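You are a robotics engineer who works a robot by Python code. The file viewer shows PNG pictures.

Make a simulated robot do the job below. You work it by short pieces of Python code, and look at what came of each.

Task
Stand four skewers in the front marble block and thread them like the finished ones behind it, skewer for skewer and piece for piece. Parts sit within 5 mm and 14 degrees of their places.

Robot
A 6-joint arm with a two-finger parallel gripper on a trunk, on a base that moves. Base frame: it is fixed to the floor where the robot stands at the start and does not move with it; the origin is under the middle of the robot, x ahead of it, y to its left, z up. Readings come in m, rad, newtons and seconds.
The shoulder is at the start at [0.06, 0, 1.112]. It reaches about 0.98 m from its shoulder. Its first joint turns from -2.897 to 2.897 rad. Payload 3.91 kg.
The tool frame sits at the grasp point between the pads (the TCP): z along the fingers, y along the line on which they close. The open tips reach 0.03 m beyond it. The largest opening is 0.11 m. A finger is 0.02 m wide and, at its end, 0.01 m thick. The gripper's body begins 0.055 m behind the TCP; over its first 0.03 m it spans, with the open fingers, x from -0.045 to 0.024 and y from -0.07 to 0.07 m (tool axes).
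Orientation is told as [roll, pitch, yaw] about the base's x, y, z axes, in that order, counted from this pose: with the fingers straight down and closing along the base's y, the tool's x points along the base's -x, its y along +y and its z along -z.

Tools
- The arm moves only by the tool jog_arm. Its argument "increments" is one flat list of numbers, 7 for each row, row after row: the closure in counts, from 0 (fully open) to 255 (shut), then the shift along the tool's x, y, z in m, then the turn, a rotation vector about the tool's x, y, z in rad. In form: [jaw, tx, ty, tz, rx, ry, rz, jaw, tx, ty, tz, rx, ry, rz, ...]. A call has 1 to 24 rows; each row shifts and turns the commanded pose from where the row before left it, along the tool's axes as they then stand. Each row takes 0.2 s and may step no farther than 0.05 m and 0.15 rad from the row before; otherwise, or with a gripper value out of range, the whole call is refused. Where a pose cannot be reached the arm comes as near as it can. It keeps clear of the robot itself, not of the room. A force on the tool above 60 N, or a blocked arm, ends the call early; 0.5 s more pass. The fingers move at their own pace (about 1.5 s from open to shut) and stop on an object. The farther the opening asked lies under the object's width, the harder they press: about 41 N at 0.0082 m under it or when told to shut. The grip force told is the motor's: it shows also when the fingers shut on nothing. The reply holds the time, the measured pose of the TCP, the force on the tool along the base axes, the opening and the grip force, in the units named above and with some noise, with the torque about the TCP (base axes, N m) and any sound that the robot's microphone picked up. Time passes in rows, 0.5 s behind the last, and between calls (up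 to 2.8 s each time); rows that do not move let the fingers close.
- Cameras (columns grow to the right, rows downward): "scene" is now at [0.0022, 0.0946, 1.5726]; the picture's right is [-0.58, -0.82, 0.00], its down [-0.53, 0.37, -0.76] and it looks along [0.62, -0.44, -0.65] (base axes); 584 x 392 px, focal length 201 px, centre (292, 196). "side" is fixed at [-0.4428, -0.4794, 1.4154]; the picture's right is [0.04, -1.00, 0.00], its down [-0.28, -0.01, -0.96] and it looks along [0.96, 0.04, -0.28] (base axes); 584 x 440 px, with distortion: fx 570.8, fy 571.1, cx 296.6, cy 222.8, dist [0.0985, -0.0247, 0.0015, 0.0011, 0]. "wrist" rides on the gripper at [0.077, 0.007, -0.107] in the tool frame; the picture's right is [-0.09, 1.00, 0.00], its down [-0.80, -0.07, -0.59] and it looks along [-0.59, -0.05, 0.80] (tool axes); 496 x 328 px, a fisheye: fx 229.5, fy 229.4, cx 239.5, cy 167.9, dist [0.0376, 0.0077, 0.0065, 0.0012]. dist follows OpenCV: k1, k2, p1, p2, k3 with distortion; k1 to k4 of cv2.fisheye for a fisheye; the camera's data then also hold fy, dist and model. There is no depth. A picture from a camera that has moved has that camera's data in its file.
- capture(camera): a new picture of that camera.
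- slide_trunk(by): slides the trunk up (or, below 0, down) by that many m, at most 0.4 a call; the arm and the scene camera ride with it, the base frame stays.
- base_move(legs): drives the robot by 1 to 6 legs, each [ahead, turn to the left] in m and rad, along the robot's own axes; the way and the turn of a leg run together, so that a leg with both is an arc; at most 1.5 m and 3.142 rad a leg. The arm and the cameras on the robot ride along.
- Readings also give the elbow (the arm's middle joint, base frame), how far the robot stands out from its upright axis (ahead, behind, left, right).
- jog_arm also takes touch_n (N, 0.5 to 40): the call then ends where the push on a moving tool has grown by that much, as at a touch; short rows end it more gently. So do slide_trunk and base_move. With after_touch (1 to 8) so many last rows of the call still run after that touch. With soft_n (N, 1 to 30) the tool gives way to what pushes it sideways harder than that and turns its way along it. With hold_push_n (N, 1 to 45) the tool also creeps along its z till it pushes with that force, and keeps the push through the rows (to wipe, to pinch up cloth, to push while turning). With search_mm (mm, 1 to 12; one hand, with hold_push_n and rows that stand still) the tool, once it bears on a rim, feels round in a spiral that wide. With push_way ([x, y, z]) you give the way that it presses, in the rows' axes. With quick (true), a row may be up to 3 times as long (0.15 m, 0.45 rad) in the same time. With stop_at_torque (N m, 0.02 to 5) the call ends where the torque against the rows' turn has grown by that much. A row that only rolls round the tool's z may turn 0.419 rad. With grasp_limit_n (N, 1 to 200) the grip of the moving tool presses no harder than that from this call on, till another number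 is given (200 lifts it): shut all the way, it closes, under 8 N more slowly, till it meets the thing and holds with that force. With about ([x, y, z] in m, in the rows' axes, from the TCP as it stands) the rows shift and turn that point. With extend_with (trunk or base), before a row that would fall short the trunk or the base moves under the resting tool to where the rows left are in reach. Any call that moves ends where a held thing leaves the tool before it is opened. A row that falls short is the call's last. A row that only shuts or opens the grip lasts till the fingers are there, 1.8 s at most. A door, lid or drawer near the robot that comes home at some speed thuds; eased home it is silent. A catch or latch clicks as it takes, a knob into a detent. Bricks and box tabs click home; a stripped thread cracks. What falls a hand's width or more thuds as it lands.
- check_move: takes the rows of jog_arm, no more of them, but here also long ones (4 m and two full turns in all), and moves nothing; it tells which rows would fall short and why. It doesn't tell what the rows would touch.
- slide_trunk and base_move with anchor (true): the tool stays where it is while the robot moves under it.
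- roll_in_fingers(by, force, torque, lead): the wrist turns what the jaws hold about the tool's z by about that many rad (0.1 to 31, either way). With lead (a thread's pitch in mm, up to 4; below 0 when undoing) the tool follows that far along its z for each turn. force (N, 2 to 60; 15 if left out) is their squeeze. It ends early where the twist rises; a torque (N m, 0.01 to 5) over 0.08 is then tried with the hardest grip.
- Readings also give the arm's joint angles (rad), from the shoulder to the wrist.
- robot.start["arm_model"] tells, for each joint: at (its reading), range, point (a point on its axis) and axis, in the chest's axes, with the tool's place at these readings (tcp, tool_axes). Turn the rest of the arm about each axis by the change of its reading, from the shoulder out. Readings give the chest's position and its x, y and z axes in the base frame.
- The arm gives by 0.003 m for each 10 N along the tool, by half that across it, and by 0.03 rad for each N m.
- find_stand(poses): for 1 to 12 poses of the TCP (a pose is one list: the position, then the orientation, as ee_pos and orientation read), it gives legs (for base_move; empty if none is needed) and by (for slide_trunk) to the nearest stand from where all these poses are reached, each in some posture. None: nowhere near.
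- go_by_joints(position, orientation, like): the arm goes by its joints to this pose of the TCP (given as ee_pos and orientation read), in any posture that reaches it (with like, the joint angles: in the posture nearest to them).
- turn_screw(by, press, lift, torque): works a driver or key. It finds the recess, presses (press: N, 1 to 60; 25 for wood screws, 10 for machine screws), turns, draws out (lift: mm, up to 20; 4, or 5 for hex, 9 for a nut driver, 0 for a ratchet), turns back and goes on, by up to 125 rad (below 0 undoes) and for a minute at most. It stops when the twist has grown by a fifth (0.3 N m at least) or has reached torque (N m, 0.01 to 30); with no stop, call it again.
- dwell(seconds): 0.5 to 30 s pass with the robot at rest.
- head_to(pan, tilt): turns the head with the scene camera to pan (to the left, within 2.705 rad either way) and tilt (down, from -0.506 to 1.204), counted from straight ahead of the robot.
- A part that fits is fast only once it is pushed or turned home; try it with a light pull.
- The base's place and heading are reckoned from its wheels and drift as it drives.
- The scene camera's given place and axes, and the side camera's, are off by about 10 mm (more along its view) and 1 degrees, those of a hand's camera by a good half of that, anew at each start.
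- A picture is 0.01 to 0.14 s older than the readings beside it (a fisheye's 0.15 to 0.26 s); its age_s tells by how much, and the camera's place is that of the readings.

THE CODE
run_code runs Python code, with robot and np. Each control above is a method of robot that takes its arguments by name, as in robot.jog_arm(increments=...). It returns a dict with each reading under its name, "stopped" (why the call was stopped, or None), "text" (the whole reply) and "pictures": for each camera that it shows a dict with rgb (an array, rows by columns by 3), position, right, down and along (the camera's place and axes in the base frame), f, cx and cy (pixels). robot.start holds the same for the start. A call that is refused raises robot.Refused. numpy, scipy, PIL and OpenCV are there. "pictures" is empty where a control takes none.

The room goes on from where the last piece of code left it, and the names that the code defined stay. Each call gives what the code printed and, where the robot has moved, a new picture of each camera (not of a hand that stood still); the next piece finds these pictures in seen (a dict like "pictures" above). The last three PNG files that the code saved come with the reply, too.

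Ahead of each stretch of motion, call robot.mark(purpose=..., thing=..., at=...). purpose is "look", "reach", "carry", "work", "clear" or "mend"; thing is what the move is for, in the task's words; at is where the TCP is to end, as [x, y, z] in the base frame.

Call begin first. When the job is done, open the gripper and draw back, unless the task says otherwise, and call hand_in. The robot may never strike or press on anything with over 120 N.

Request:
begin()

```text
The code runs in /workdir/runs/start0.
clock: 0.0
ee_pos: [0.3983, 0.2787, 1.257]
orientation: [-0.001, 0.0, 0.001]
wrist_force: [0.0, -0.4, -0.1]
moment: [-0.04, 0.0, 0.04]
finger_gap: 0.1099
grasp_force: 0.0
joint angles: [-0.688, 0.08, 0.0, 1.712, 0.0, 1.349, 0.688]
elbow: [0.1119, 0.0428, 1.5081]
trunk travel left (down, up): [-0.537, 0.073]
robot x, y, heading: [0.0021, 0.0006, 0.001]
stands out: [0.454, 0.26, 0.349, 0.263]
chest position: [0.0005, -0.0001, 1.1129]
chest axes: [[1.0, 0.0, -0.0001], [0.0, 1.0, -0.0001], [0.0001, 0.0001, 1.0]]
head pan, tilt: [-0.614, 0.707]
at 0 s; pictures: scene, wrist, side
```

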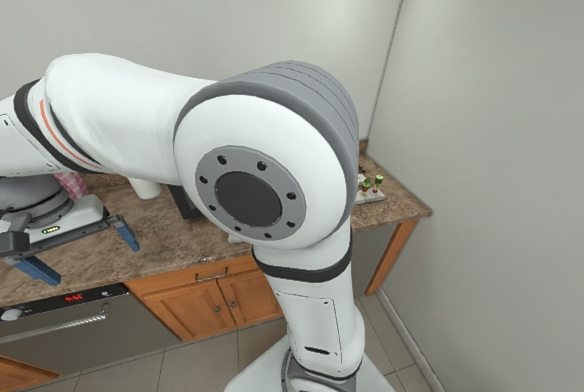

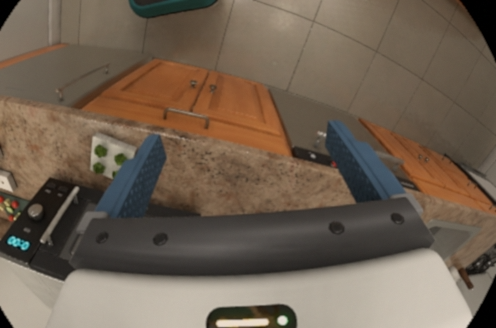

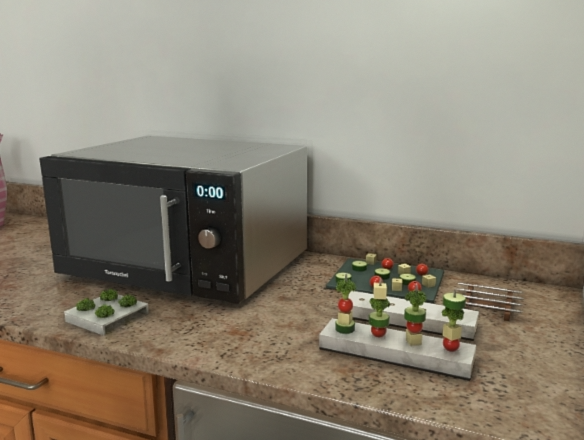

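```python
from PIL import Image
import cv2, json
S=robot.start
print(S.keys())
for k,v in S.items():
    if k not in('pictures','text'): print(k,v)
for n,p in S['pictures'].items():
    print(n,{k:(v if k!='rgb' else v.shape) for k,v in p.items()})
def crop(p,box,s,name):
    im=Image.fromarray(p['rgb'] if isinstance(p,dict) else p).crop(box)
    im=im.resize((int(im.width*s),int(im.height*s)),Image.LANCZOS); im.save(name)
crop(S['pictures']['side'],(300,235,540,395),5,'a.png')
```

```text
dict_keys(['stopped', 'text', 'clock', 'ee_pos', 'orientation', 'wrist_force', 'moment', 'finger_gap', 'grasp_force', 'joint angles', 'elbow', 'trunk travel left (down, up)', 'robot x, y, heading', 'stands out', 'chest position', 'chest axes', 'head pan, tilt', 'pictures', 'arm_model'])
stopped None
clock 0.0
ee_pos [0.3983, 0.2787, 1.257]
orientation [-0.001, 0.0, 0.001]
wrist_force [0.0, -0.4, -0.1]
moment [-0.04, 0.0, 0.04]
finger_gap 0.1099
grasp_force 0.0
joint angles [-0.688, 0.08, 0.0, 1.712, 0.0, 1.349, 0.688]
elbow [0.1119, 0.0428, 1.5081]
trunk travel left (down, up) [-0.537, 0.073]
robot x, y, heading [0.0021, 0.0006, 0.001]
stands out [0.454, 0.26, 0.349, 0.263]
chest position [0.0005, -0.0001, 1.1129]
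chest axes [[1.0, 0.0, -0.0001], [0.0, 1.0, -0.0001], [0.0001, 0.0001, 1.0]]
head pan, tilt [-0.614, 0.707]
arm_model {'at': [-0.68818, 0.08029, 0.0, 1.71164, 0.0, 1.34966, 0.68818], 'range': [[-2.86234, 2.86234], [-1.46608, 2.05949], [0.0, 0.0], [0.03491, 2.56563], [-2.86234, 2.86234], [-2.00713, 2.00713], [-3.00197, 3.00197]], 'point': [[0.0599, 0.0, -0.1598], [0.0599, -0.0001, 0.0002], [0.0674, 0.0061, 0.1198], [0.1138, 0.0442, 0.3958], [0.2094, 0.1229, 0.4068], [0.3991, 0.2788, 0.3516], [0.3991, 0.2788, 0.2816]], 'axis': [[0.0001, 0.0001, -1.0], [-0.6351, 0.7724, 0.0], [0.0, 0.0, 0.0], [-0.6351, 0.7724, 0.0], [0.7536, 0.6197, -0.2193], [-0.6351, 0.7724, 0.0], [0.0001, 0.0, -1.0]], 'slides': [False, False, False, False, False, False, False], 'tcp': [0.3991, 0.2788, 0.1466], 'tool_axes': [[-1.0, 0.0, -0.0001], [0.0, 1.0, 0.0], [0.0001, 0.0, -1.0]]}
scene {'position': array([0.0022, 0.0946, 1.5726]), 'right': array([-5.768e-01, -8.169e-01,  1.000e-04]), 'down': array([-0.5301,  0.3742, -0.7609]), 'along': array([ 0.6216, -0.4389, -0.6489]), 'f': 200.6, 'cx': 292.0, 'cy': 196.0, 'age_s': 0.051, 'rgb': (392, 584, 3)}
wrist {'position': array([0.3214, 0.2871, 1.3641]), 'right': array([ 8.830e-02,  9.961e-01, -5.000e-04]), 'down': array([ 0.8017, -0.0708,  0.5936]), 'along': array([ 0.5912, -0.0528, -0.8048]), 'f': 229.5, 'cx': 239.5, 'cy': 167.9, 'fy': 229.4, 'dist': array([0.0376, 0.0077, 0.0065, 0.0012]), 'model': 'fisheye', 'age_s': 0.18, 'rgb': (328, 496, 3)}
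side {'position': array([-0.4428, -0.4794,  1.4154]), 'right': array([ 0.0366, -0.9993,  0.    ]), 'down': array([-0.2834, -0.0104, -0.9589]), 'along': array([ 0.9583,  0.0351, -0.2836]), 'f': 570.8, 'cx': 296.6, 'cy': 222.8, 'fy': 571.1, 'dist': array([ 0.0985, -0.0247,  0.0015,  0.0011,  0.    ]), 'model': 'radial', 'age_s': 0.039, 'rgb': (440, 584, 3)}
at 0 s; pictures: a.png
```

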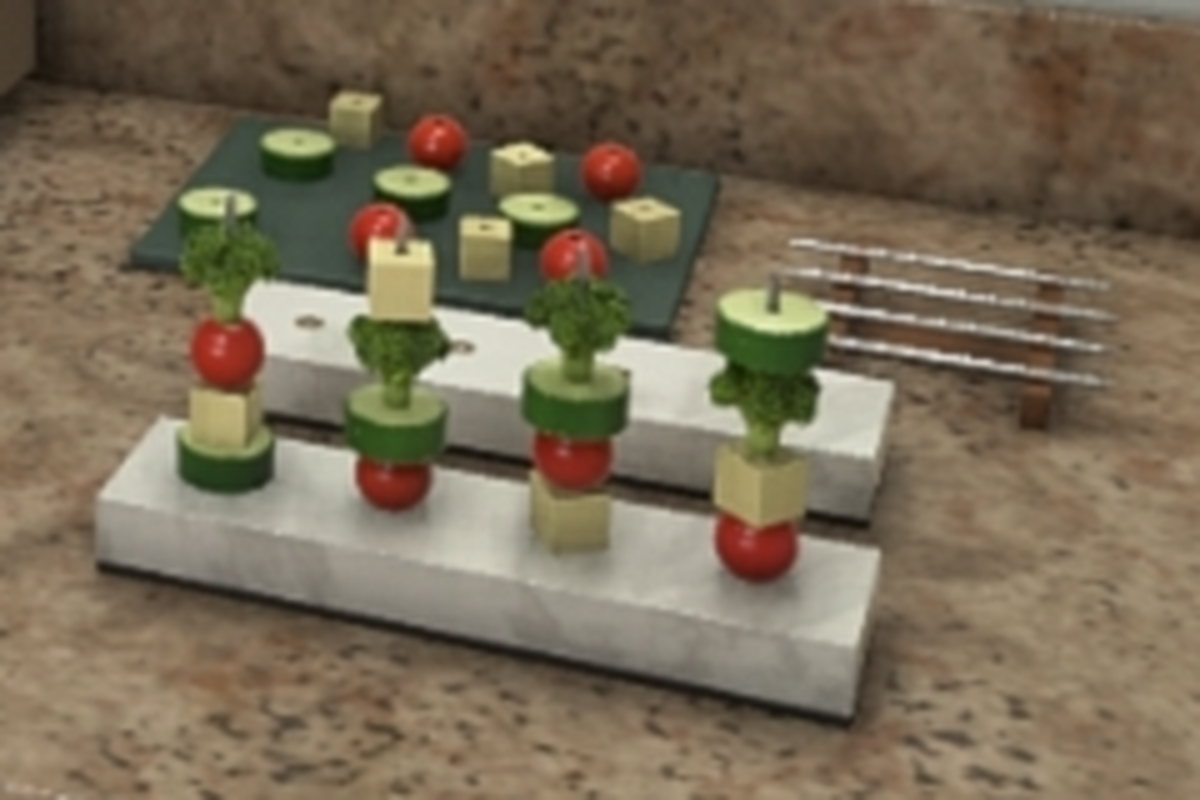

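```python
def Rcam(p): 
    R=np.array([p['right'],p['down'],p['along']]).T
    u,s,vt=np.linalg.svd(R); return u@vt
def Kof(p): return np.array([[p['f'],0,p['cx']],[0,p.get('fy',p['f']),p['cy']],[0,0,1.]])
def rayc(p,uv):
    uv=np.array(uv,float).reshape(-1,1,2); K=Kof(p)
    m=p.get('model')
    if m=='fisheye':
        x=(uv[:,0,0]-K[0,2])/K[0,0]; y=(uv[:,0,1]-K[1,2])/K[1,1]
        td=np.hypot(x,y); th=td.copy(); k=p['dist']
        for _ in range(20):
            f=th*(1+k[0]*th**2+k[1]*th**4+k[2]*th**6+k[3]*th**8)-td
            th-=f/(1+3*k[0]*th**2+5*k[1]*th**4+7*k[2]*th**6+9*k[3]*th**8)
        s=np.sin(th)/np.maximum(td,1e-9)
        return np.c_[x*s,y*s,np.cos(th)]
    n=cv2.undistortPoints(uv,K,np.array(p['dist']) if m else None)[:,0]
    d=np.c_[n,np.ones(len(n))]; return d/np.linalg.norm(d,axis=1,keepdims=True)
def ray(p,uv): return rayc(p,uv)@Rcam(p).T
def projc(p,c):
    c=np.array(c,float).reshape(-1,3); K=Kof(p); m=p.get('model')
    if m=='fisheye':
        r=np.hypot(c[:,0],c[:,1]); th=np.arctan2(r,c[:,2]); k=p['dist']
        td=th*(1+k[0]*th**2+k[1]*th**4+k[2]*th**6+k[3]*th**8); s=td/np.maximum(r,1e-12)
        return np.c_[K[0,0]*c[:,0]*s+K[0,2],K[1,1]*c[:,1]*s+K[1,2]]
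    return cv2.projectPoints(c,np.zeros(3),np.zeros(3),K,np.array(p['dist']) if m else None)[0][:,0]
def proj(p,X): return projc(p,(np.array(X,float).reshape(-1,3)-p['position'])@Rcam(p))
def onz(p,uv,z):
    d=ray(p,uv); t=(z-p['position'][2])/d[:,2]; return p['position']+d*t[:,None]
def tri(obs):
    A=np.zeros((3,3));b=np.zeros(3)
    for p,uv in obs:
        d=ray(p,uv)[0]; M=np.eye(3)-np.outer(d,d); A+=M; b+=M@p['position']
    X=np.linalg.solve(A,b); return X,[np.round(proj(p,X)[0]-uv,1) for p,uv in obs]
np.set_printoptions(precision=4,suppress=True,linewidth=150)
P0=S['pictures']
def avg(cam,n=6):
    ps=[robot.capture(camera=cam)['pictures'][cam] for _ in range(n)]
    p=dict(ps[-1]); p['rgb']=np.clip(np.mean([q['rgb'].astype(float) for q in ps],0)+.5,0,255).astype(np.uint8)
    for k in ('position','right','down','along'): p[k]=np.mean([q[k] for q in ps],0)
    return p
side0=avg('side'); scene0=avg('scene'); wrist0=avg('wrist')
crop(scene0,(320,120,460,320),5,'a.png')
crop(wrist0,(0,90,200,290),5,'b.png')
crop(side0,(40,260,200,360),6,'c.png')
```

```text
at 0 s; pictures: a.png, b.png, c.png
```

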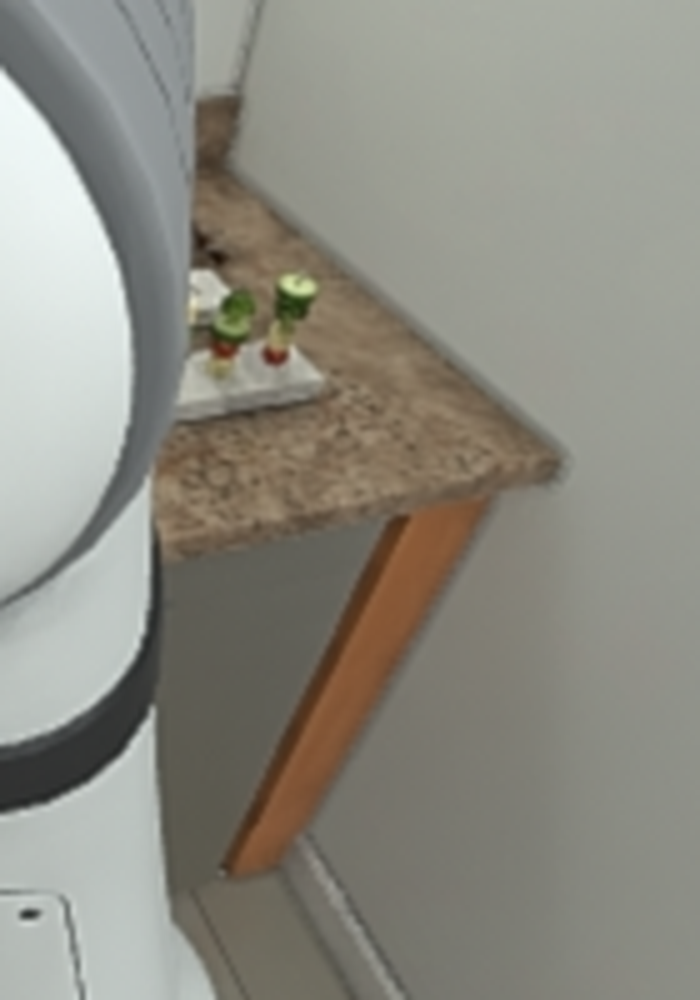

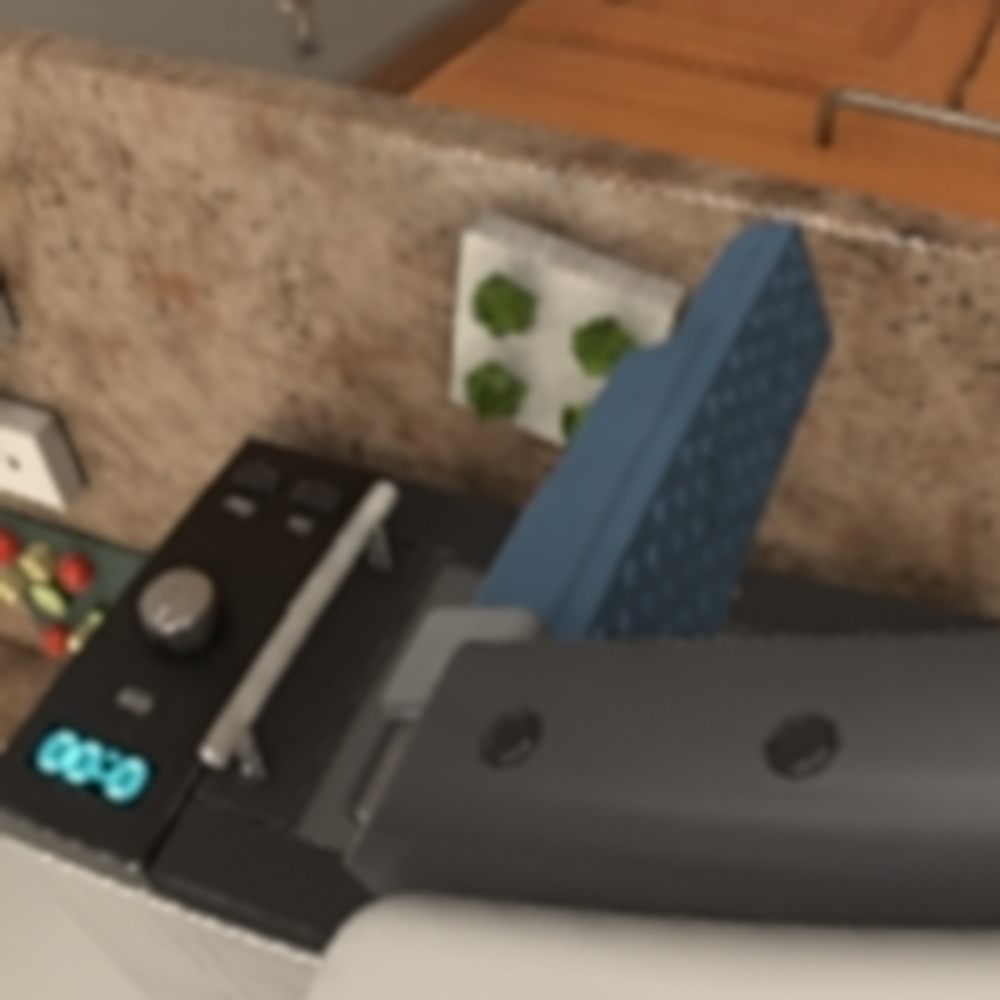

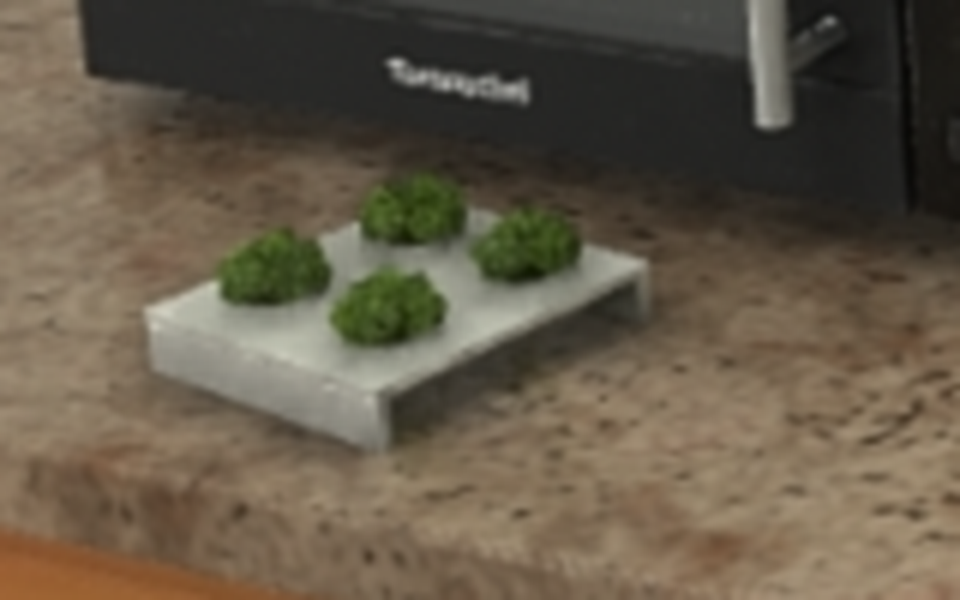

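```python
def uc(box,s): return lambda x,y: np.array([box[0]+x/s-.5,box[1]+y/s-.5])
sa=uc((300,235),5); sc=uc((320,120),5); wb=uc((0,90),5); s3=uc((40,260),6)
print('cuc4',tri([(side0,sa(772,310)),(scene0,sc(297,285))]))
print('tom4',tri([(side0,sa(756,543)),(scene0,sc(276,354))]))
print('corner',tri([(side0,sa(858,642)),(scene0,sc(325,380))]))
print('broc',tri([(side0,s3(390,308)),(wrist0,wb(503,303))]))
print('broc',tri([(side0,s3(528,243)),(wrist0,wb(494,390))]))
print('broc',tri([(side0,s3(275,268)),(wrist0,wb(603,346))]))
print('stand',tri([(side0,s3(384,392)),(wrist0,wb(466,232))]))
print('hole1',tri([(side0,sa(310,322)),(wrist0,wb(13,462))]))
print('knob',tri([(side0,(208,238)),(wrist0,wb(175,605))]))
for z in (0.9,0.92):
  print(z,'edge',onz(side0,[(0,330),(170,367),(400,413),(500,436)],z), onz(scene0,[sc(565,455),sc(160,535),(125,268),(0,298)],z))
print('wallfloor',onz(scene0,[sc(290,870),(430,390)],0))
```

```text
cuc4 (array([ 0.4043, -0.6928,  1.0375]), [array([-2.8,  5.2]), array([ 0.6, -1.9])])
tom4 (array([ 0.4018, -0.6922,  0.957 ]), [array([-3. ,  5.4]), array([ 0.6, -1.9])])
corner (array([ 0.356 , -0.7123,  0.9473]), [array([-3.7,  6.6]), array([ 0.7, -2.3])])
broc (array([ 0.5514, -0.0751,  0.9405]), [array([-0.7,  1. ]), array([-0.5,  0.8])])
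broc (array([ 0.5996, -0.1037,  0.9421]), [array([-0.4,  0.6]), array([-0.3,  0.5])])
broc (array([ 0.5811, -0.0273,  0.9408]), [array([-0.6,  0.8]), array([-0.4,  0.6])])
stand (array([ 0.5146, -0.0862,  0.9307]), [array([-0.5,  0.7]), array([-0.3,  0.5])])
hole1 (array([ 0.6116, -0.5706,  0.9492]), [array([ 0.3, -1. ]), array([ 0.3, -0.5])])
knob (array([ 0.6239, -0.2664,  1.0695]), [array([ 0.4, -1.4]), array([ 0.5, -1. ])])
0.9 edge [[ 0.5551  0.127   0.9   ]
 [ 0.424  -0.2312  0.9   ]
 [ 0.3084 -0.6057  0.9   ]
 [ 0.2645 -0.7367  0.9   ]] [[ 0.1735 -0.8458  0.9   ]
 [ 0.3276 -0.4546  0.9   ]
 [ 0.6671  0.3685  0.9   ]
 [ 0.7759  0.7053  0.9   ]]
0.92 edge [[ 0.5164  0.1035  0.92  ]
 [ 0.3903 -0.2408  0.92  ]
 [ 0.2793 -0.6008  0.92  ]
 [ 0.2371 -0.7267  0.92  ]] [[ 0.1684 -0.8178  0.92  ]
 [ 0.3179 -0.4383  0.92  ]
 [ 0.6473  0.3604  0.92  ]
 [ 0.7529  0.6871  0.92  ]]
wallfloor [[ 0.1845 -0.8397  0.    ]
 [-0.3248 -0.6311  0.    ]]
at 0 s; pictures: none, as the robot has not moved
```

```python
side0=avg('side',16)
crop(side0,(445,272,535,327),12,'a.png')
crop(side0,(315,265,485,385),7,'b.png')
zc=0.91
th0=-0.385
nv=np.array([np.cos(th0),np.sin(th0),0]); tv=np.array([-np.sin(th0),np.cos(th0),0])
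def nt(X): X=np.array(X).reshape(-1,3); return np.c_[X@nv,X@tv,X[:,2]]
for nm,uv,z in [('fin block',[sa(858,642),sa(879,549),sa(98,497),sa(163,419)],0.942),('emp block',[sa(893,383),sa(880,445),sa(255,281),sa(310,322),sa(460,347)],0.942),
  ('board',[sa(130,262),sa(240,119),sa(720,175),sa(668,333)],0.915),('skew',[sa(790,243),sa(1108,286),sa(830,344),sa(1110,383)],0.935),('back',[(310,253),(580,290)],0.91),('mw',[(240,306),(306,250)],0.92)]:
    X=onz(side0,uv,z); print(nm); print(np.c_[X,nt(X)[:,:2]])
print('teal',onz(wrist0,[(130,8),(145,16),(205,8),(218,0)],0.2),onz(wrist0,[(130,8),(145,16),(205,8),(218,0)],0.05))
print('base',onz(scene0,[(225,390),(285,345),(370,360),(395,390)],0.3))
```

```text
fin block
[[ 0.3853 -0.7258  0.942   0.6297 -0.528 ]
 [ 0.4466 -0.7484  0.942   0.695  -0.5259]
 [ 0.47   -0.4855  0.942   0.618  -0.2735]
 [ 0.5325 -0.5099  0.942   0.685  -0.2725]]
emp block
[[ 0.5777 -0.7879  0.942   0.8313 -0.5133]
 [ 0.5248 -0.7692  0.942   0.7752 -0.5159]
 [ 0.6632 -0.5511  0.942   0.8217 -0.2617]
 [ 0.6228 -0.571   0.942   0.7916 -0.2953]
 [ 0.6016 -0.6281  0.942   0.7934 -0.3561]]
board
[[ 0.7454 -0.5006  0.915   0.8788 -0.184 ]
 [ 0.934  -0.5589  0.915   1.0755 -0.1672]
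 [ 0.8655 -0.7853  0.915   1.0971 -0.4028]
 [ 0.6797 -0.7252  0.915   0.9023 -0.4168]]
skew
[[ 0.7325 -0.786   0.935   0.9741 -0.4534]
 [ 0.6929 -0.9058  0.935   0.9823 -0.5793]
 [ 0.6277 -0.7773  0.935   0.8737 -0.4847]
 [ 0.5979 -0.8749  0.935   0.8827 -0.5863]]
back
[[ 0.9847 -0.4626  0.91    1.0864 -0.0589]
 [ 0.7694 -1.0578  0.91    1.1103 -0.6914]]
mw
[[ 0.6276 -0.3243  0.92    0.7034 -0.0648]
 [ 0.9797 -0.4521  0.92    1.0778 -0.0511]]
teal [[ 0.1723 -0.232   0.2   ]
 [ 0.2303 -0.1625  0.2   ]
 [ 0.2472  0.133   0.2   ]
 [ 0.2173  0.1971  0.2   ]] [[ 0.153  -0.2989  0.05  ]
 [ 0.2186 -0.2204  0.05  ]
 [ 0.2376  0.1131  0.05  ]
 [ 0.2039  0.1855  0.05  ]]
base [[ 0.2793  0.2746  0.3   ]
 [ 0.2621 -0.0442  0.3   ]
 [-0.0339 -0.3566  0.3   ]
 [-0.1699 -0.3617  0.3   ]]
at 0 s; pictures: a.png, b.png
```

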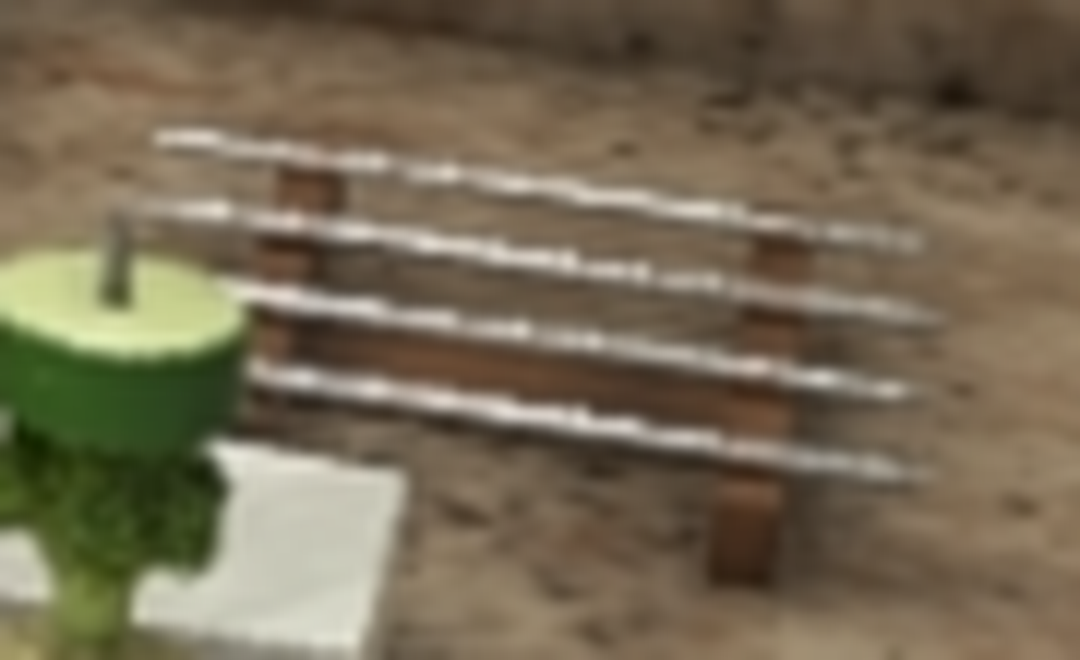

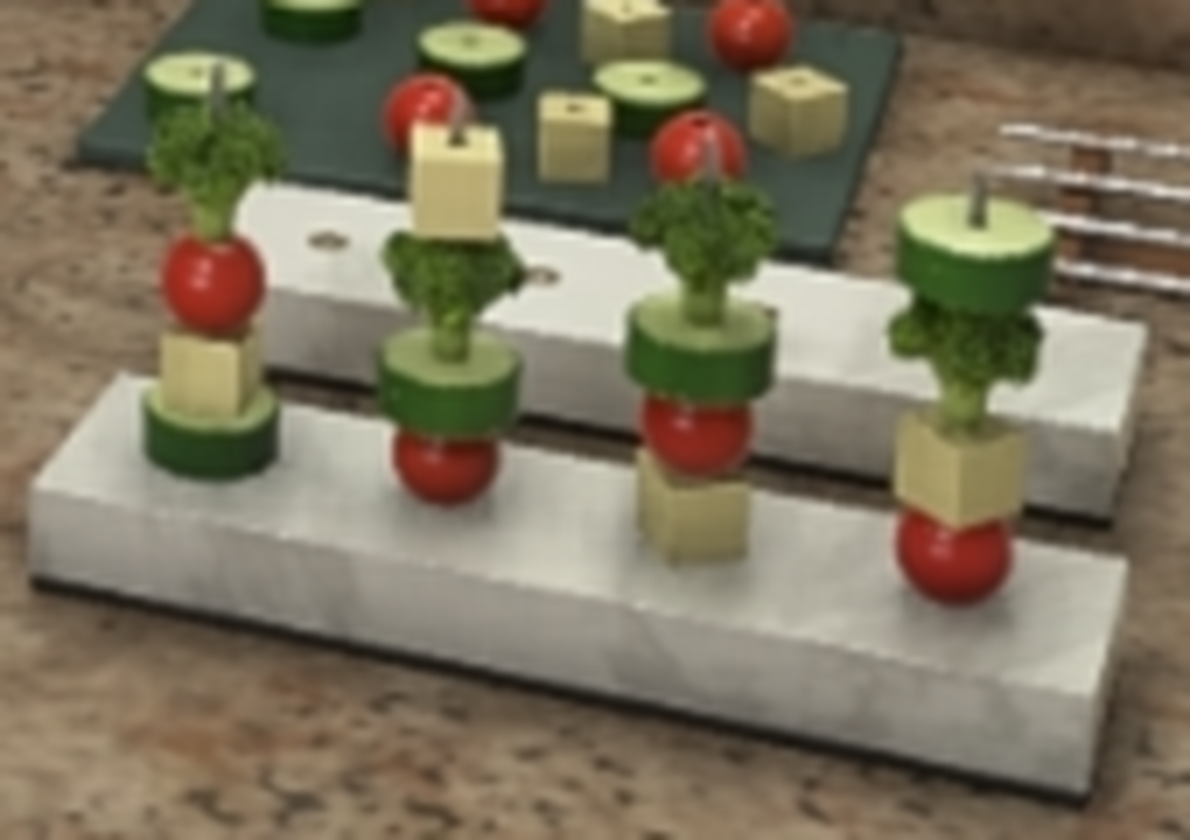

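```python
from scipy.spatial.transform import Rotation as Ro
from scipy.optimize import least_squares
crop(scene0,(0,180,440,392),3,'a.png')
crop(side0,(0,310,584,440),2.2,'b.png')
crop(wrist0,(0,0,496,200),2.6,'c.png')
R0=np.diag([-1.,1,-1])
def rpy2R(o): return Ro.from_euler('xyz',o).as_matrix()@R0
def R2rpy(R): return Ro.from_matrix(R@R0.T).as_euler('xyz')
pcs=[sa(356,103),sa(437,140),sa(610,170),sa(645,210),sa(522,152),sa(297,143),sa(218,202),sa(412,180),sa(538,208),sa(486,228)]
X=onz(side0,pcs,0.935); print(np.c_[X,nt(X)[:,:2]])
def P(n,t,z): return n*nv+t*tv+np.array([0,0,z])
poses=[list(P(1.04,-0.22,0.95))+[0,0,th0],list(P(1.02,-0.37,0.95))+[0,0,th0],list(P(0.55,0.17,0.97))+[0,0,th0],list(P(0.79,-0.48,1.1))+[0,0,th0]]
try:
    r=robot.find_stand(poses=poses); print(r['text'])
except Exception as e: print(e)
```

```text
[[ 0.9045 -0.6144  0.935   1.0691 -0.2297]
 [ 0.8536 -0.6484  0.935   1.0346 -0.2804]
 [ 0.8172 -0.7238  0.935   1.0292 -0.3639]
 [ 0.7679 -0.7307  0.935   0.9862 -0.3888]
 [ 0.8391 -0.6866  0.935   1.0355 -0.3212]
 [ 0.8466 -0.5813  0.935   1.0029 -0.2208]
 [ 0.7689 -0.5404  0.935   0.9155 -0.2121]
 [ 0.8001 -0.6309  0.935   0.9785 -0.2842]
 [ 0.768  -0.6835  0.935   0.9685 -0.345 ]
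 [ 0.7432 -0.6571  0.935   0.9355 -0.3299]]
legs: None
by: None
at 0 s; pictures: scene, wrist, side, a.png, b.png, c.png
```

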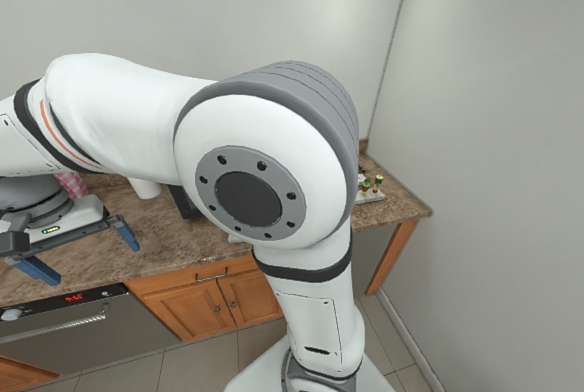

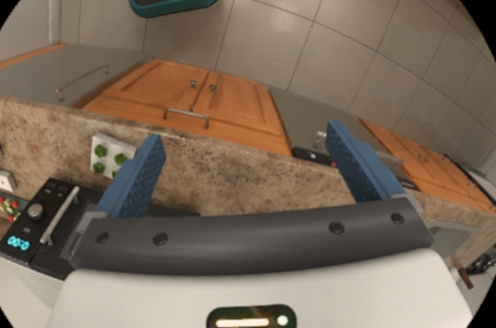

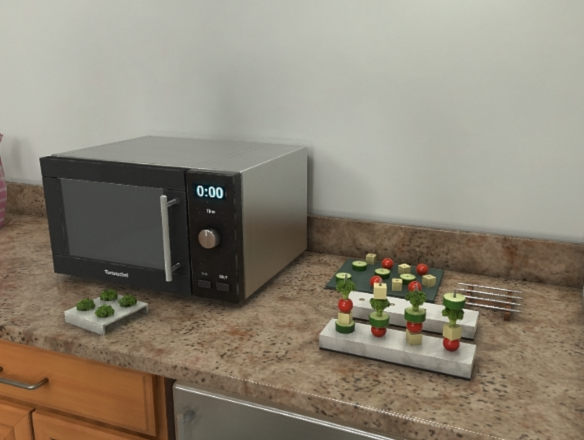

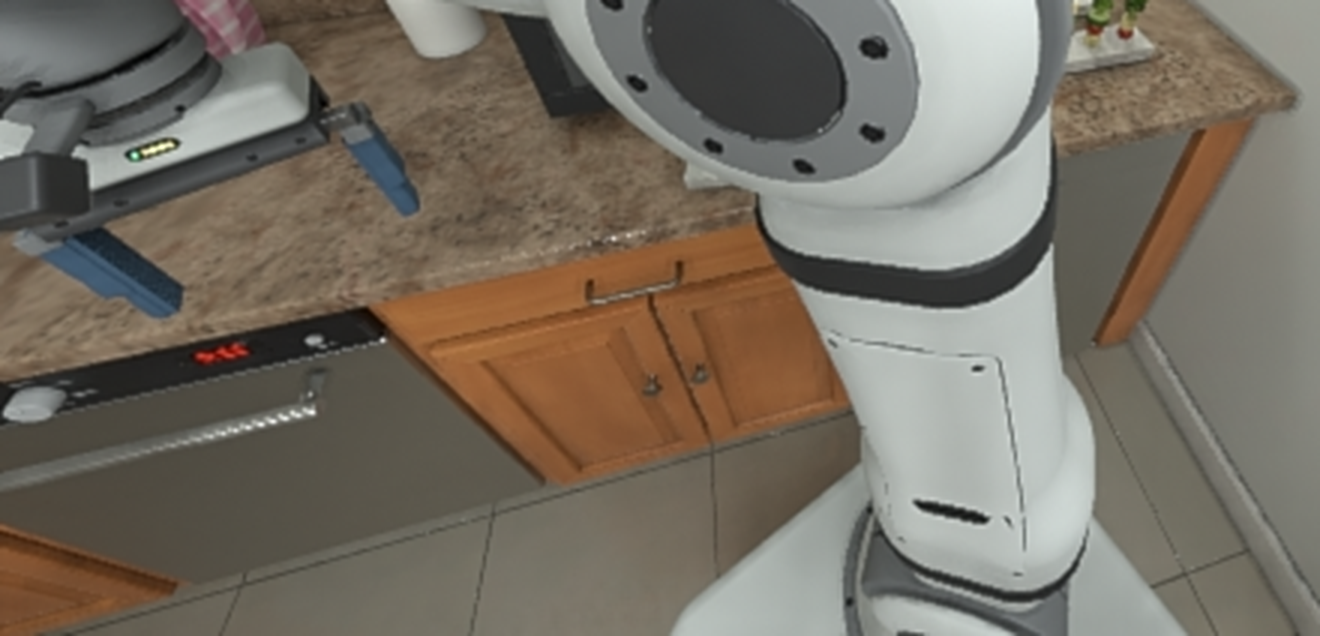

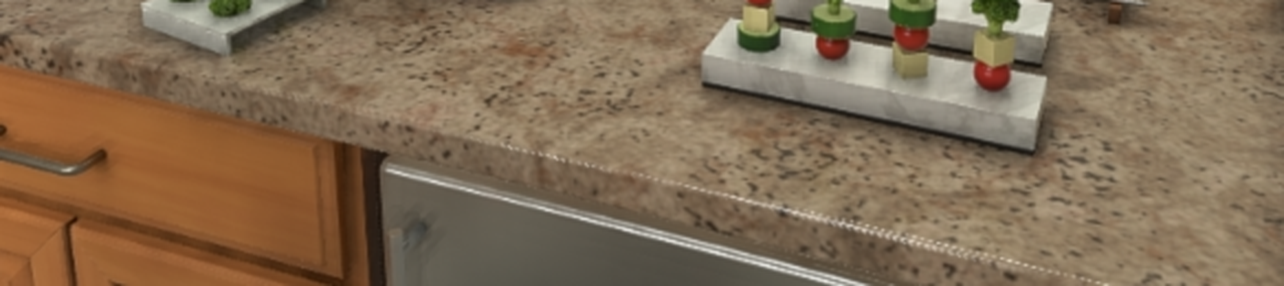

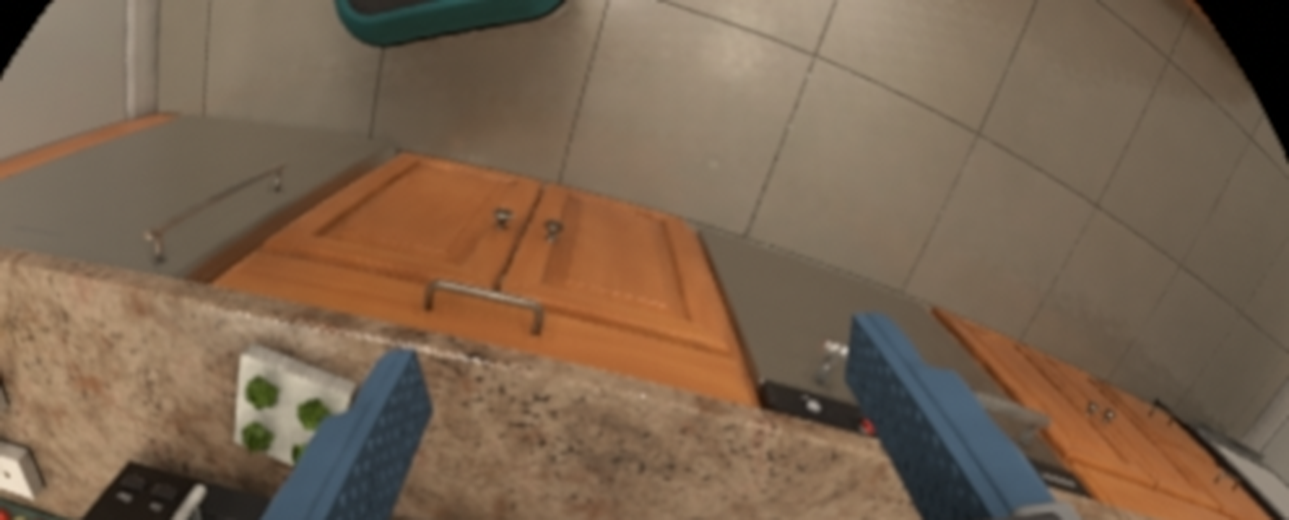

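```python
a_=uc((0,180),3); b_=uc((0,310),2.2); c_=uc((0,0),2.6)
X,e=tri([(side0,b_(412,232)),(wrist0,c_(160,258))]); print('handle top base',nt(X),e)
X,e=tri([(side0,b_(100,155)),(wrist0,c_(430,308))]); print('drawer handle base',nt(X),e)
X,e=tri([(scene0,a_(680,262)),(wrist0,c_(430,308))]); print('drawer handle base',nt(X),e)
X,e=tri([(scene0,a_(1098,345)),(wrist0,c_(178,116))]); print('post foot',nt(X),e)
X,e=tri([(scene0,a_(558,487)),(wrist0,c_(694,226))]); print('cab corner',nt(X),e)
print('edge side',nt(onz(side0,[b_(510,148),b_(760,203),b_(900,237),b_(1100,280)],0.91)))
print('edge wrist',nt(onz(wrist0,[c_(270,318),c_(340,332),c_(500,362),c_(650,392)],0.91)))
print('edge scene',nt(onz(scene0,[a_(450,268),a_(640,233),a_(1290,88)],0.91)))
print('post foot floor',nt(onz(scene0,[a_(1098,345)],0)),nt(onz(wrist0,[c_(178,116),c_(390,148)],0.0)),nt(onz(wrist0,[c_(178,116),c_(390,148)],0.05)))
for z in (.4,.5,.6): print('handle low',z,nt(onz(wrist0,[c_(280,170),c_(278,190)],z)))
print('handle hi',nt(onz(wrist0,[c_(150,235),c_(160,258)],0.78)))
AM=S['arm_model']
JI=[0,1,3,4,5,6]
q_at=np.array(AM['at']); Jp=np.array(AM['point']); Ja=np.array(AM['axis']); Jr=np.array(AM['range'])
def fk(q,allp=False):
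    R=np.eye(3); t=np.zeros(3); pts=[]
    for i in range(7):
        pts.append(R@Jp[i]+t)
        if i==2: continue
        a=Ja[i]/np.linalg.norm(Ja[i]); Ri=Ro.from_rotvec(a*(q[i]-q_at[i])).as_matrix()
        t=R@(Jp[i]-Ri@Jp[i])+t; R=R@Ri
    p=R@np.array(AM['tcp'])+t; Rt=R@np.array(AM['tool_axes']).T
    return (p,Rt,pts) if allp else (p,Rt)
def ik(pc,Rc,q0):
    def f(x):
        q=np.zeros(7);q[JI]=x; p,R=fk(q)
        return np.r_[p-pc,0.3*Ro.from_matrix(R@Rc.T).as_rotvec()]
    lo,hi=Jr[JI,0],Jr[JI,1]
    r=least_squares(f,np.clip(np.array(q0)[JI],lo+1e-3,hi-1e-3),bounds=(lo,hi)); q=np.zeros(7);q[JI]=r.x
    return q,np.linalg.norm(r.fun)
for x in (0.7,0.76,0.8,0.82,0.84):
    print(x,ik(np.array([x,0,0.96-1.113]),R0,[0,1,0,1,0,1,0]))
```

```text
handle top base [[ 0.4938 -0.0752  0.8049]] [array([ 0.5, -0.7]), array([ 0.2, -0.4])]
drawer handle base [[0.4928 0.2598 0.7906]] [array([-1.1,  1. ]), array([-0.5,  0.8])]
drawer handle base [[0.4902 0.26   0.7748]] [array([ 0.3, -1.8]), array([ 1.2, -2.3])]
post foot [[ 0.4858 -0.5793  0.0981]] [array([-0.3, -2.8]), array([ 1.4, -2.7])]
cab corner [[0.4935 0.6555 0.0432]] [array([ 1.5, -3. ]), array([ 2. , -1.9])]
edge side [[ 0.4807 -0.1753  0.91  ]
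 [ 0.4912 -0.3668  0.91  ]
 [ 0.4943 -0.4623  0.91  ]
 [ 0.5052 -0.5835  0.91  ]]
edge wrist [[0.4748 0.1342 0.91  ]
 [0.4721 0.2063 0.91  ]
 [0.4631 0.356  0.91  ]
 [0.4547 0.4918 0.91  ]]
edge scene [[ 0.4487  0.4981  0.91  ]
 [ 0.4465  0.281   0.91  ]
 [ 0.4836 -0.7012  0.91  ]]
post foot floor [[ 0.5005 -0.6153  0.    ]] [[ 0.5281 -0.6653  0.    ]
 [ 0.5212 -0.0721  0.    ]] [[ 0.5157 -0.6268  0.05  ]
 [ 0.509  -0.0553  0.05  ]]
handle low 0.4 [[ 0.4974 -0.1356  0.4   ]
 [ 0.5341 -0.1373  0.4   ]]
handle low 0.5 [[ 0.4655 -0.0814  0.5   ]
 [ 0.4984 -0.0829  0.5   ]]
handle low 0.6 [[ 0.4336 -0.0272  0.6   ]
 [ 0.4627 -0.0285  0.6   ]]
handle hi [[ 0.4811 -0.1099  0.78  ]
 [ 0.5087 -0.0968  0.78  ]]
0.7 (array([-0.0002,  0.8296,  0.    ,  1.3803, -0.    ,  0.9318,  0.0002]), np.float64(9.267258797267544e-09))
0.76 (array([-0.0002,  0.9864,  0.    ,  1.0643, -0.    ,  1.0909,  0.0002]), np.float64(1.0046828408329847e-07))
0.8 (array([-0.0002,  1.1304,  0.    ,  0.7714, -0.    ,  1.2398,  0.0002]), np.float64(4.707510173729534e-10))
0.82 (array([-0.0001,  1.2404,  0.    ,  0.5459, -0.    ,  1.3553,  0.0002]), np.float64(1.527675492430963e-08))
0.84 (array([-0.0001,  1.41  ,  0.    ,  0.1963, -0.    ,  1.5226,  0.0001]), np.float64(0.006761446498484971))
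at 0 s; pictures: none, as the robot has not moved
```

```python
th0=-0.355
nv=np.array([np.cos(th0),np.sin(th0),0]); tv=np.array([-np.sin(th0),np.cos(th0),0]); up=np.array([0,0,1.])
d2r=np.pi/180
def Rt(yaw,tilt):
    # yaw (deg) from the counter normal; tilt>0: camera side (+x) is the upper side
    return Ro.from_euler('z',th0+yaw*d2r).as_matrix()@R0@Ro.from_euler('y',-tilt*d2r).as_matrix()
R=Rt(-180,30); print(nt(R.T))
def ikb(p,R,base,q0,zch=1.113):
    Rb=Ro.from_euler('z',base[2]).as_matrix()
    return ik(Rb.T@(p-np.array([base[0],base[1],zch])),Rb.T@R,q0)
print('mw top',nt(tri([(side0,(240,174)),(wrist0,wb(-5,790))])[0]))
for bt in (-0.2,-0.25):
    b=P(0.19,bt,0); base=(b[0],b[1],th0); print('--',bt)
    for nm,pp,z0,yaw,tilt,q7 in [('sk far',P(0.97,-0.50,0.935),.025,90,45,-1.5),('sk near',P(0.865,-0.51,0.935),.025,90,45,-1.5),
        ('ins4',P(0.78,-0.50,1.03),.025,-60,-45,1),('ins1',P(0.78,-0.32,1.03),.025,-45,-45,1),('ins1b',P(0.78,-0.32,1.03),.025,0,-45,0),
        ('far',P(1.055,-0.26,0.93),.022,-150,28,2.6),('far',P(1.02,-0.39,0.93),.022,-150,28,2.6),
        ('pl1',P(0.78,-0.32,0.95),.022,-180,28,2.9),('pl1hi',P(0.78,-0.32,1.07),.022,-180,28,2.9),('pl4',P(0.78,-0.50,0.95),.022,-180,28,2.7),('broc',P(0.56,0.14,0.95),.022,-100,28,2.6)]:
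        R=Rt(yaw,tilt); q,e=ikb(pp-z0*R[:,2],R,base,[0,0.8,0,1.3,0,0.9,q7]); print(nm,q[JI],round(e,4))
```

```text
[[ 0.866  0.    -0.5  ]
 [ 0.    -1.     0.   ]
 [-0.5   -0.    -0.866]]
mw top [[ 0.713  -0.0877  1.1912]]
-- -0.2
sk far [ 0.5771  1.4871  0.1962  0.68    1.7529 -2.0759] 0.0691
sk near [ 0.6553  1.4962  0.1962  0.6394  1.9164 -2.1488] 0.0019
ins4 [0.6251 1.1247 0.706  0.3305 2.0071 0.4579] 0.009
ins1 [0.3492 0.9142 1.129  0.3135 1.8223 0.399 ] 0.0
ins1b [ 0.1714  0.9642  1.0298 -0.1288  1.9229 -0.1663] 0.0
far [ 0.0034  1.4426  0.1964 -0.2598  1.7311  2.5763] 0.1043
far [ 0.1534  1.4458  0.1964 -0.319   1.7238  2.4256] 0.0837
pl1 [ 0.1861  0.8678  1.3487 -0.0882  1.4072  2.9913] 0.0
pl1hi [ 0.1861  0.7285  1.2614 -0.0872  1.633   2.9715] 0.0
pl4 [ 0.4402  1.0155  1.0473 -0.2016  1.528   2.7563] 0.0
broc [-0.9348  0.6741  1.7415 -0.228   1.1797  2.8161] 0.0
-- -0.25
sk far [ 0.5245  1.4902  0.1962  0.6949  1.7577 -2.0362] 0.0473
sk near [ 0.6019  1.2416  0.7285  0.6254  1.6649 -2.2739] 0.0
ins4 [0.5686 1.0431 0.8718 0.3553 1.9308 0.4817] 0.0
ins1 [0.2791 0.8713 1.2139 0.3568 1.7625 0.4446] 0.0
ins1b [ 0.1005  0.9431  1.072  -0.0753  1.9086 -0.0961] 0.0
far [-0.0521  1.4419  0.1964 -0.2355  1.7437  2.6336] 0.1053
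far [ 0.0966  1.4455  0.1964 -0.2967  1.7513  2.4824] 0.0784
pl1 [ 0.1217  0.8512  1.3813 -0.0406  1.3951  3.002 ] 0.0136
pl1hi [ 0.1183  0.7094  1.2953 -0.0477  1.6228  3.002 ] 0.0109
pl4 [ 0.374   0.9584  1.164  -0.1731  1.4802  2.8239] 0.0
broc [-0.9848  0.7524  1.5832 -0.1981  1.2652  2.8342] 0.0
at 0 s; pictures: none, as the robot has not moved
```

```python
def Rt(yaw,tilt):
    return Ro.from_euler('z',th0+yaw*d2r).as_matrix()@R0@Ro.from_euler('y',tilt*d2r).as_matrix()
R=Rt(-180,30); print(nt(R.T))
for bt in (-0.17,-0.22):
    b=P(0.18,bt,0); base=(b[0],b[1],th0); print('--',bt)
    for nm,pp,z0,yaw,tilt,q7 in [('sk far',P(0.97,-0.50,0.935),.025,90,45,-1.5),('sk near',P(0.865,-0.51,0.935),.025,90,45,-1.5),
        ('ins4',P(0.78,-0.50,1.03),.025,-60,-45,1),('ins1',P(0.78,-0.32,1.03),.025,-45,-45,1),('ins1b',P(0.78,-0.32,1.03),.025,0,-45,0),('ins4b',P(0.78,-0.50,1.03),.025,0,-45,0),
        ('far',P(1.055,-0.26,0.93),.022,-150,28,2.6),('far',P(1.02,-0.39,0.93),.022,-150,28,2.6),('far',P(1.02,-0.39,0.93),.022,-180,28,2.6),
        ('pl1',P(0.78,-0.32,0.95),.022,-180,28,2.9),('pl1hi',P(0.78,-0.32,1.07),.022,-180,28,2.9),('pl4',P(0.78,-0.50,0.95),.022,-180,28,2.7),('broc',P(0.56,0.14,0.95),.022,-100,28,2.6)]:
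        R=Rt(yaw,tilt); q,e=ikb(pp-z0*R[:,2],R,base,[0,0.8,0,1.3,0,0.9,q7]); print(nm,q[JI],round(e,4))
```

```text
[[ 0.866  0.     0.5  ]
 [ 0.    -1.     0.   ]
 [ 0.5    0.    -0.866]]
-- -0.17
sk far [ 0.2252  1.2548  0.7011 -0.8579  1.1463 -1.4395] 0.0
sk near [ 0.2763  0.9514  1.344  -1.0376  0.9108 -1.1478] 0.0
ins4 [ 0.3909  0.4981  1.9257 -1.4712  0.4486  1.9589] 0.0
ins1 [ 0.082   0.3726  2.1495 -1.6329  0.4761  2.1808] 0.0
ins1b [ 0.378   0.3365  2.2114 -1.0516 -0.3052  0.7571] 0.0
ins4b [ 0.7183  0.5076  1.908   1.4189  0.4901 -1.9527] 0.0
far [0.1956 1.1564 0.8142 0.4291 0.8379 2.1864] 0.0
far [0.3781 1.1699 0.786  0.4791 0.9253 1.9983] 0.0
far [0.3156 1.0561 1.022  0.2567 0.6111 2.6491] 0.0
pl1 [0.333  0.5128 2.0654 1.0101 0.1821 1.8426] 0.0
pl1hi [0.3329 0.2998 1.9847 0.3865 0.4191 2.4894] 0.0
pl4 [0.6505 0.6589 1.7719 0.7705 0.4204 1.8248] 0.0
broc [-0.5971  0.3678  2.3531  1.3895  0.3492  1.0265] 0.0
-- -0.22
sk far [ 0.1593  1.2114  0.7922 -0.8652  1.1611 -1.3568] 0.0
sk near [ 0.2009  0.9258  1.3993 -1.0272  0.9435 -1.0803] 0.0
ins4 [ 0.2944  0.4673  1.9816 -1.4585  0.5082  2.0275] 0.0
ins1 [-0.0354  0.3705  2.1531 -1.5381  0.5442  2.1819] 0.0
ins1b [ 0.2587  0.3088  2.2582 -0.7621 -0.265   0.5593] 0.0
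ins4b [ 0.6381  0.4502  2.012   1.5653  0.4347 -2.0478] 0.0
far [0.1282 1.1248 0.8795 0.4161 0.7818 2.2448] 0.0
far [0.3138 1.1043 0.922  0.4895 0.8357 2.0232] 0.0
far [0.2471 1.0149 1.1075 0.22   0.5541 2.7345] 0.0
pl1 [0.2266 0.4907 2.1095 1.0332 0.123  1.9109] 0.0
pl1hi [0.2265 0.271  2.0278 0.2888 0.3791 2.6716] 0.0
pl4 [0.5733 0.6081 1.8742 0.8383 0.3495 1.8162] 0.0
broc [-0.702   0.4134  2.2632  1.3313  0.3144  1.1883] 0.0
at 0 s; pictures: none, as the robot has not moved
```

```python
for zch in (1.0,0.93):
  for bt in (-0.2,):
    b=P(0.18,bt,0); base=(b[0],b[1],th0); print('--',zch,bt)
    for nm,pp,z0,yaw,tilt,q7 in [('sk far',P(0.97,-0.50,0.935),.025,90,45,-1.5),('sk near',P(0.865,-0.51,0.935),.025,90,45,-1.5),
        ('ins4',P(0.78,-0.50,1.03),.025,-70,-45,1),('ins4',P(0.78,-0.50,1.03),.025,-90,-45,1),('ins1',P(0.78,-0.32,1.03),.025,-45,-45,1),('ins1',P(0.78,-0.32,1.03),.025,-60,-45,1),
        ('far',P(1.055,-0.26,0.93),.022,-160,25,2.6),('far',P(1.02,-0.39,0.93),.022,-160,25,2.6),('far',P(1.02,-0.39,0.93),.022,-180,25,2.6),
        ('pl1',P(0.78,-0.32,0.95),.022,-180,25,2.9),('pl1hi',P(0.78,-0.32,1.07),.022,-180,25,2.9),('pl4',P(0.78,-0.50,0.95),.022,-180,25,2.7),('broc',P(0.56,0.14,0.95),.022,-100,25,2.6),('broc',P(0.53,0.14,0.95),.022,-90,25,2.6)]:
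        R=Rt(yaw,tilt); q,e=ikb(pp-z0*R[:,2],R,base,[0,0.8,0,1.3,0,0.9,q7],zch); print(nm,q[JI],round(e,4))
```

```text
-- 1.0 -0.2
sk far [ 0.1858  1.104   0.7003 -0.813   1.2759 -1.5326] 0.0
sk near [ 0.2313  0.7761  1.3458 -0.9261  1.0376 -1.2978] 0.0
ins4 [ 0.2947  0.3565  1.7883 -0.9999  0.7373  1.6118] 0.0
ins4 [ 0.2489  0.4717  1.6062 -0.9094  1.0522  1.7928] 0.0
ins1 [ 0.0116  0.178   2.045  -1.0944  0.5898  1.6197] 0.0
ins1 [-0.0456  0.253   1.9413 -1.0217  0.8273  1.7743] 0.0
far [0.1272 1.0231 0.7586 0.2354 0.9801 2.5714] 0.0
far [0.3122 0.9971 0.8098 0.3125 1.0048 2.3557] 0.0
far [0.2707 0.9379 0.9255 0.1495 0.8614 2.7974] 0.0
pl1 [0.2636 0.3051 1.9823 0.2591 0.4441 2.6667] 0.0
pl1hi [0.2636 0.1712 1.8076 0.1629 0.7464 2.7816] 0.0
pl4 [0.5938 0.4652 1.7277 0.4179 0.6218 2.246 ] 0.0
broc [-0.6804  0.1591  2.1918  0.5837  0.5275  1.9555] 0.0
broc [-0.6996  0.1351  2.2237  0.6271  0.5837  1.7753] 0.0
-- 0.93 -0.2
sk far [ 0.1858  1.0844  0.5511 -0.7838  1.3939 -1.6569] 0.0
sk near [ 0.2313  0.7044  1.2767 -0.8674  1.1256 -1.4225] 0.0
ins4 [ 0.2947  0.2909  1.6816 -0.8622  0.8405  1.417 ] 0.0
ins4 [ 0.2489  0.4152  1.4971 -0.8452  1.1583  1.6503] 0.0
ins1 [ 0.0115  0.0993  1.9356 -0.8832  0.694   1.357 ] 0.0
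ins1 [-0.0456  0.1797  1.8339 -0.8987  0.9313  1.5821] 0.0
far [0.1272 1.0162 0.5836 0.2132 1.1574 2.6175] 0.0
far [0.3122 0.9808 0.653  0.2857 1.1702 2.4133] 0.0
far [0.2707 0.9068 0.7959 0.1329 1.0206 2.8253] 0.0
pl1 [0.2636 0.2165 1.8918 0.1909 0.619  2.7455] 0.0
pl1hi [0.2636 0.1341 1.662  0.1381 0.9271 2.8185] 0.0
pl4 [0.5938 0.391  1.6381 0.345  0.774  2.3409] 0.0
broc [-0.6804  0.0565  2.0958  0.4446  0.7009  2.1249] 0.0
broc [-0.6996  0.0302  2.1264  0.4911  0.7557  1.948 ] 0.0
at 0 s; pictures: none, as the robot has not moved
```

```python
b=P(0.18,-0.20,0)
robot.mark(purpose='reach',thing='skewers',at=list(P(0.58,0.08,1.257)))
r=robot.base_move(legs=[[0.0,-1.655],[0.086,0.0],[0.208,1.3]])
print(r['text']); print(b)
```

```text
clock: 8.9
ee_pos: [0.5688, -0.1513, 1.2584]
orientation: [-0.003, 0.0, -0.387]
wrist_force: [-0.6, 0.3, 0.8]
moment: [0.01, -0.01, 0.01]
finger_gap: 0.1099
grasp_force: 0.1
joint angles: [-0.689, 0.082, 0.0, 1.71, -0.002, 1.351, 0.689]
elbow: [0.2212, -0.2609, 1.5077]
trunk travel left (down, up): [-0.537, 0.073]
robot x, y, heading: [0.0975, -0.2583, -0.392]
stands out: [0.454, 0.26, 0.349, 0.263]
chest position: [0.0947, -0.2589, 1.1122]
chest axes: [[0.9263, -0.3767, 0.0002], [0.3767, 0.9263, -0.0001], [-0.0001, 0.0002, 1.0]]
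head pan, tilt: [-0.614, 0.707]
[ 0.0993 -0.2501  0.    ]
at 9 s; pictures: scene, wrist, side
```

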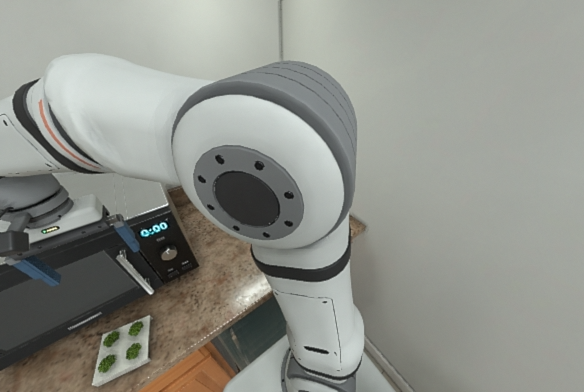

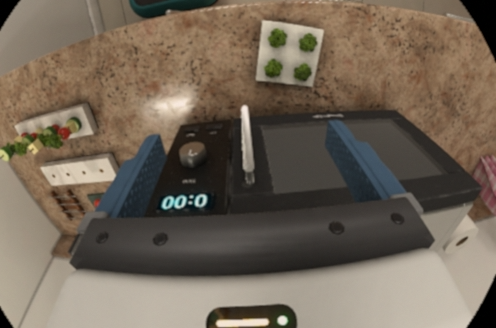

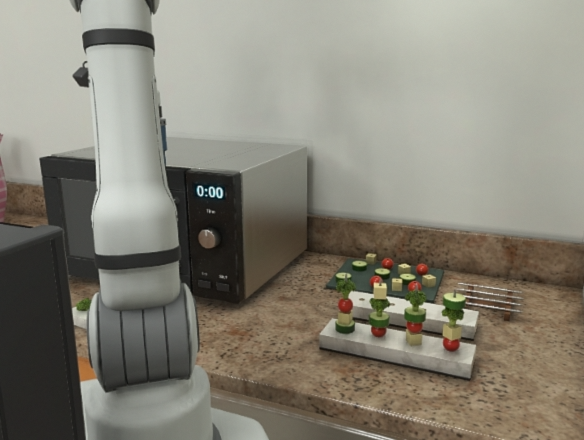

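```python
from scipy.spatial.transform import Slerp
r=robot.capture(camera='wrist'); print(r.keys()); print(r['text'])
```

```text
dict_keys(['stopped', 'text', 'taken', 'pictures'])
taken
at 9 s; pictures: none, as the robot has not moved
```

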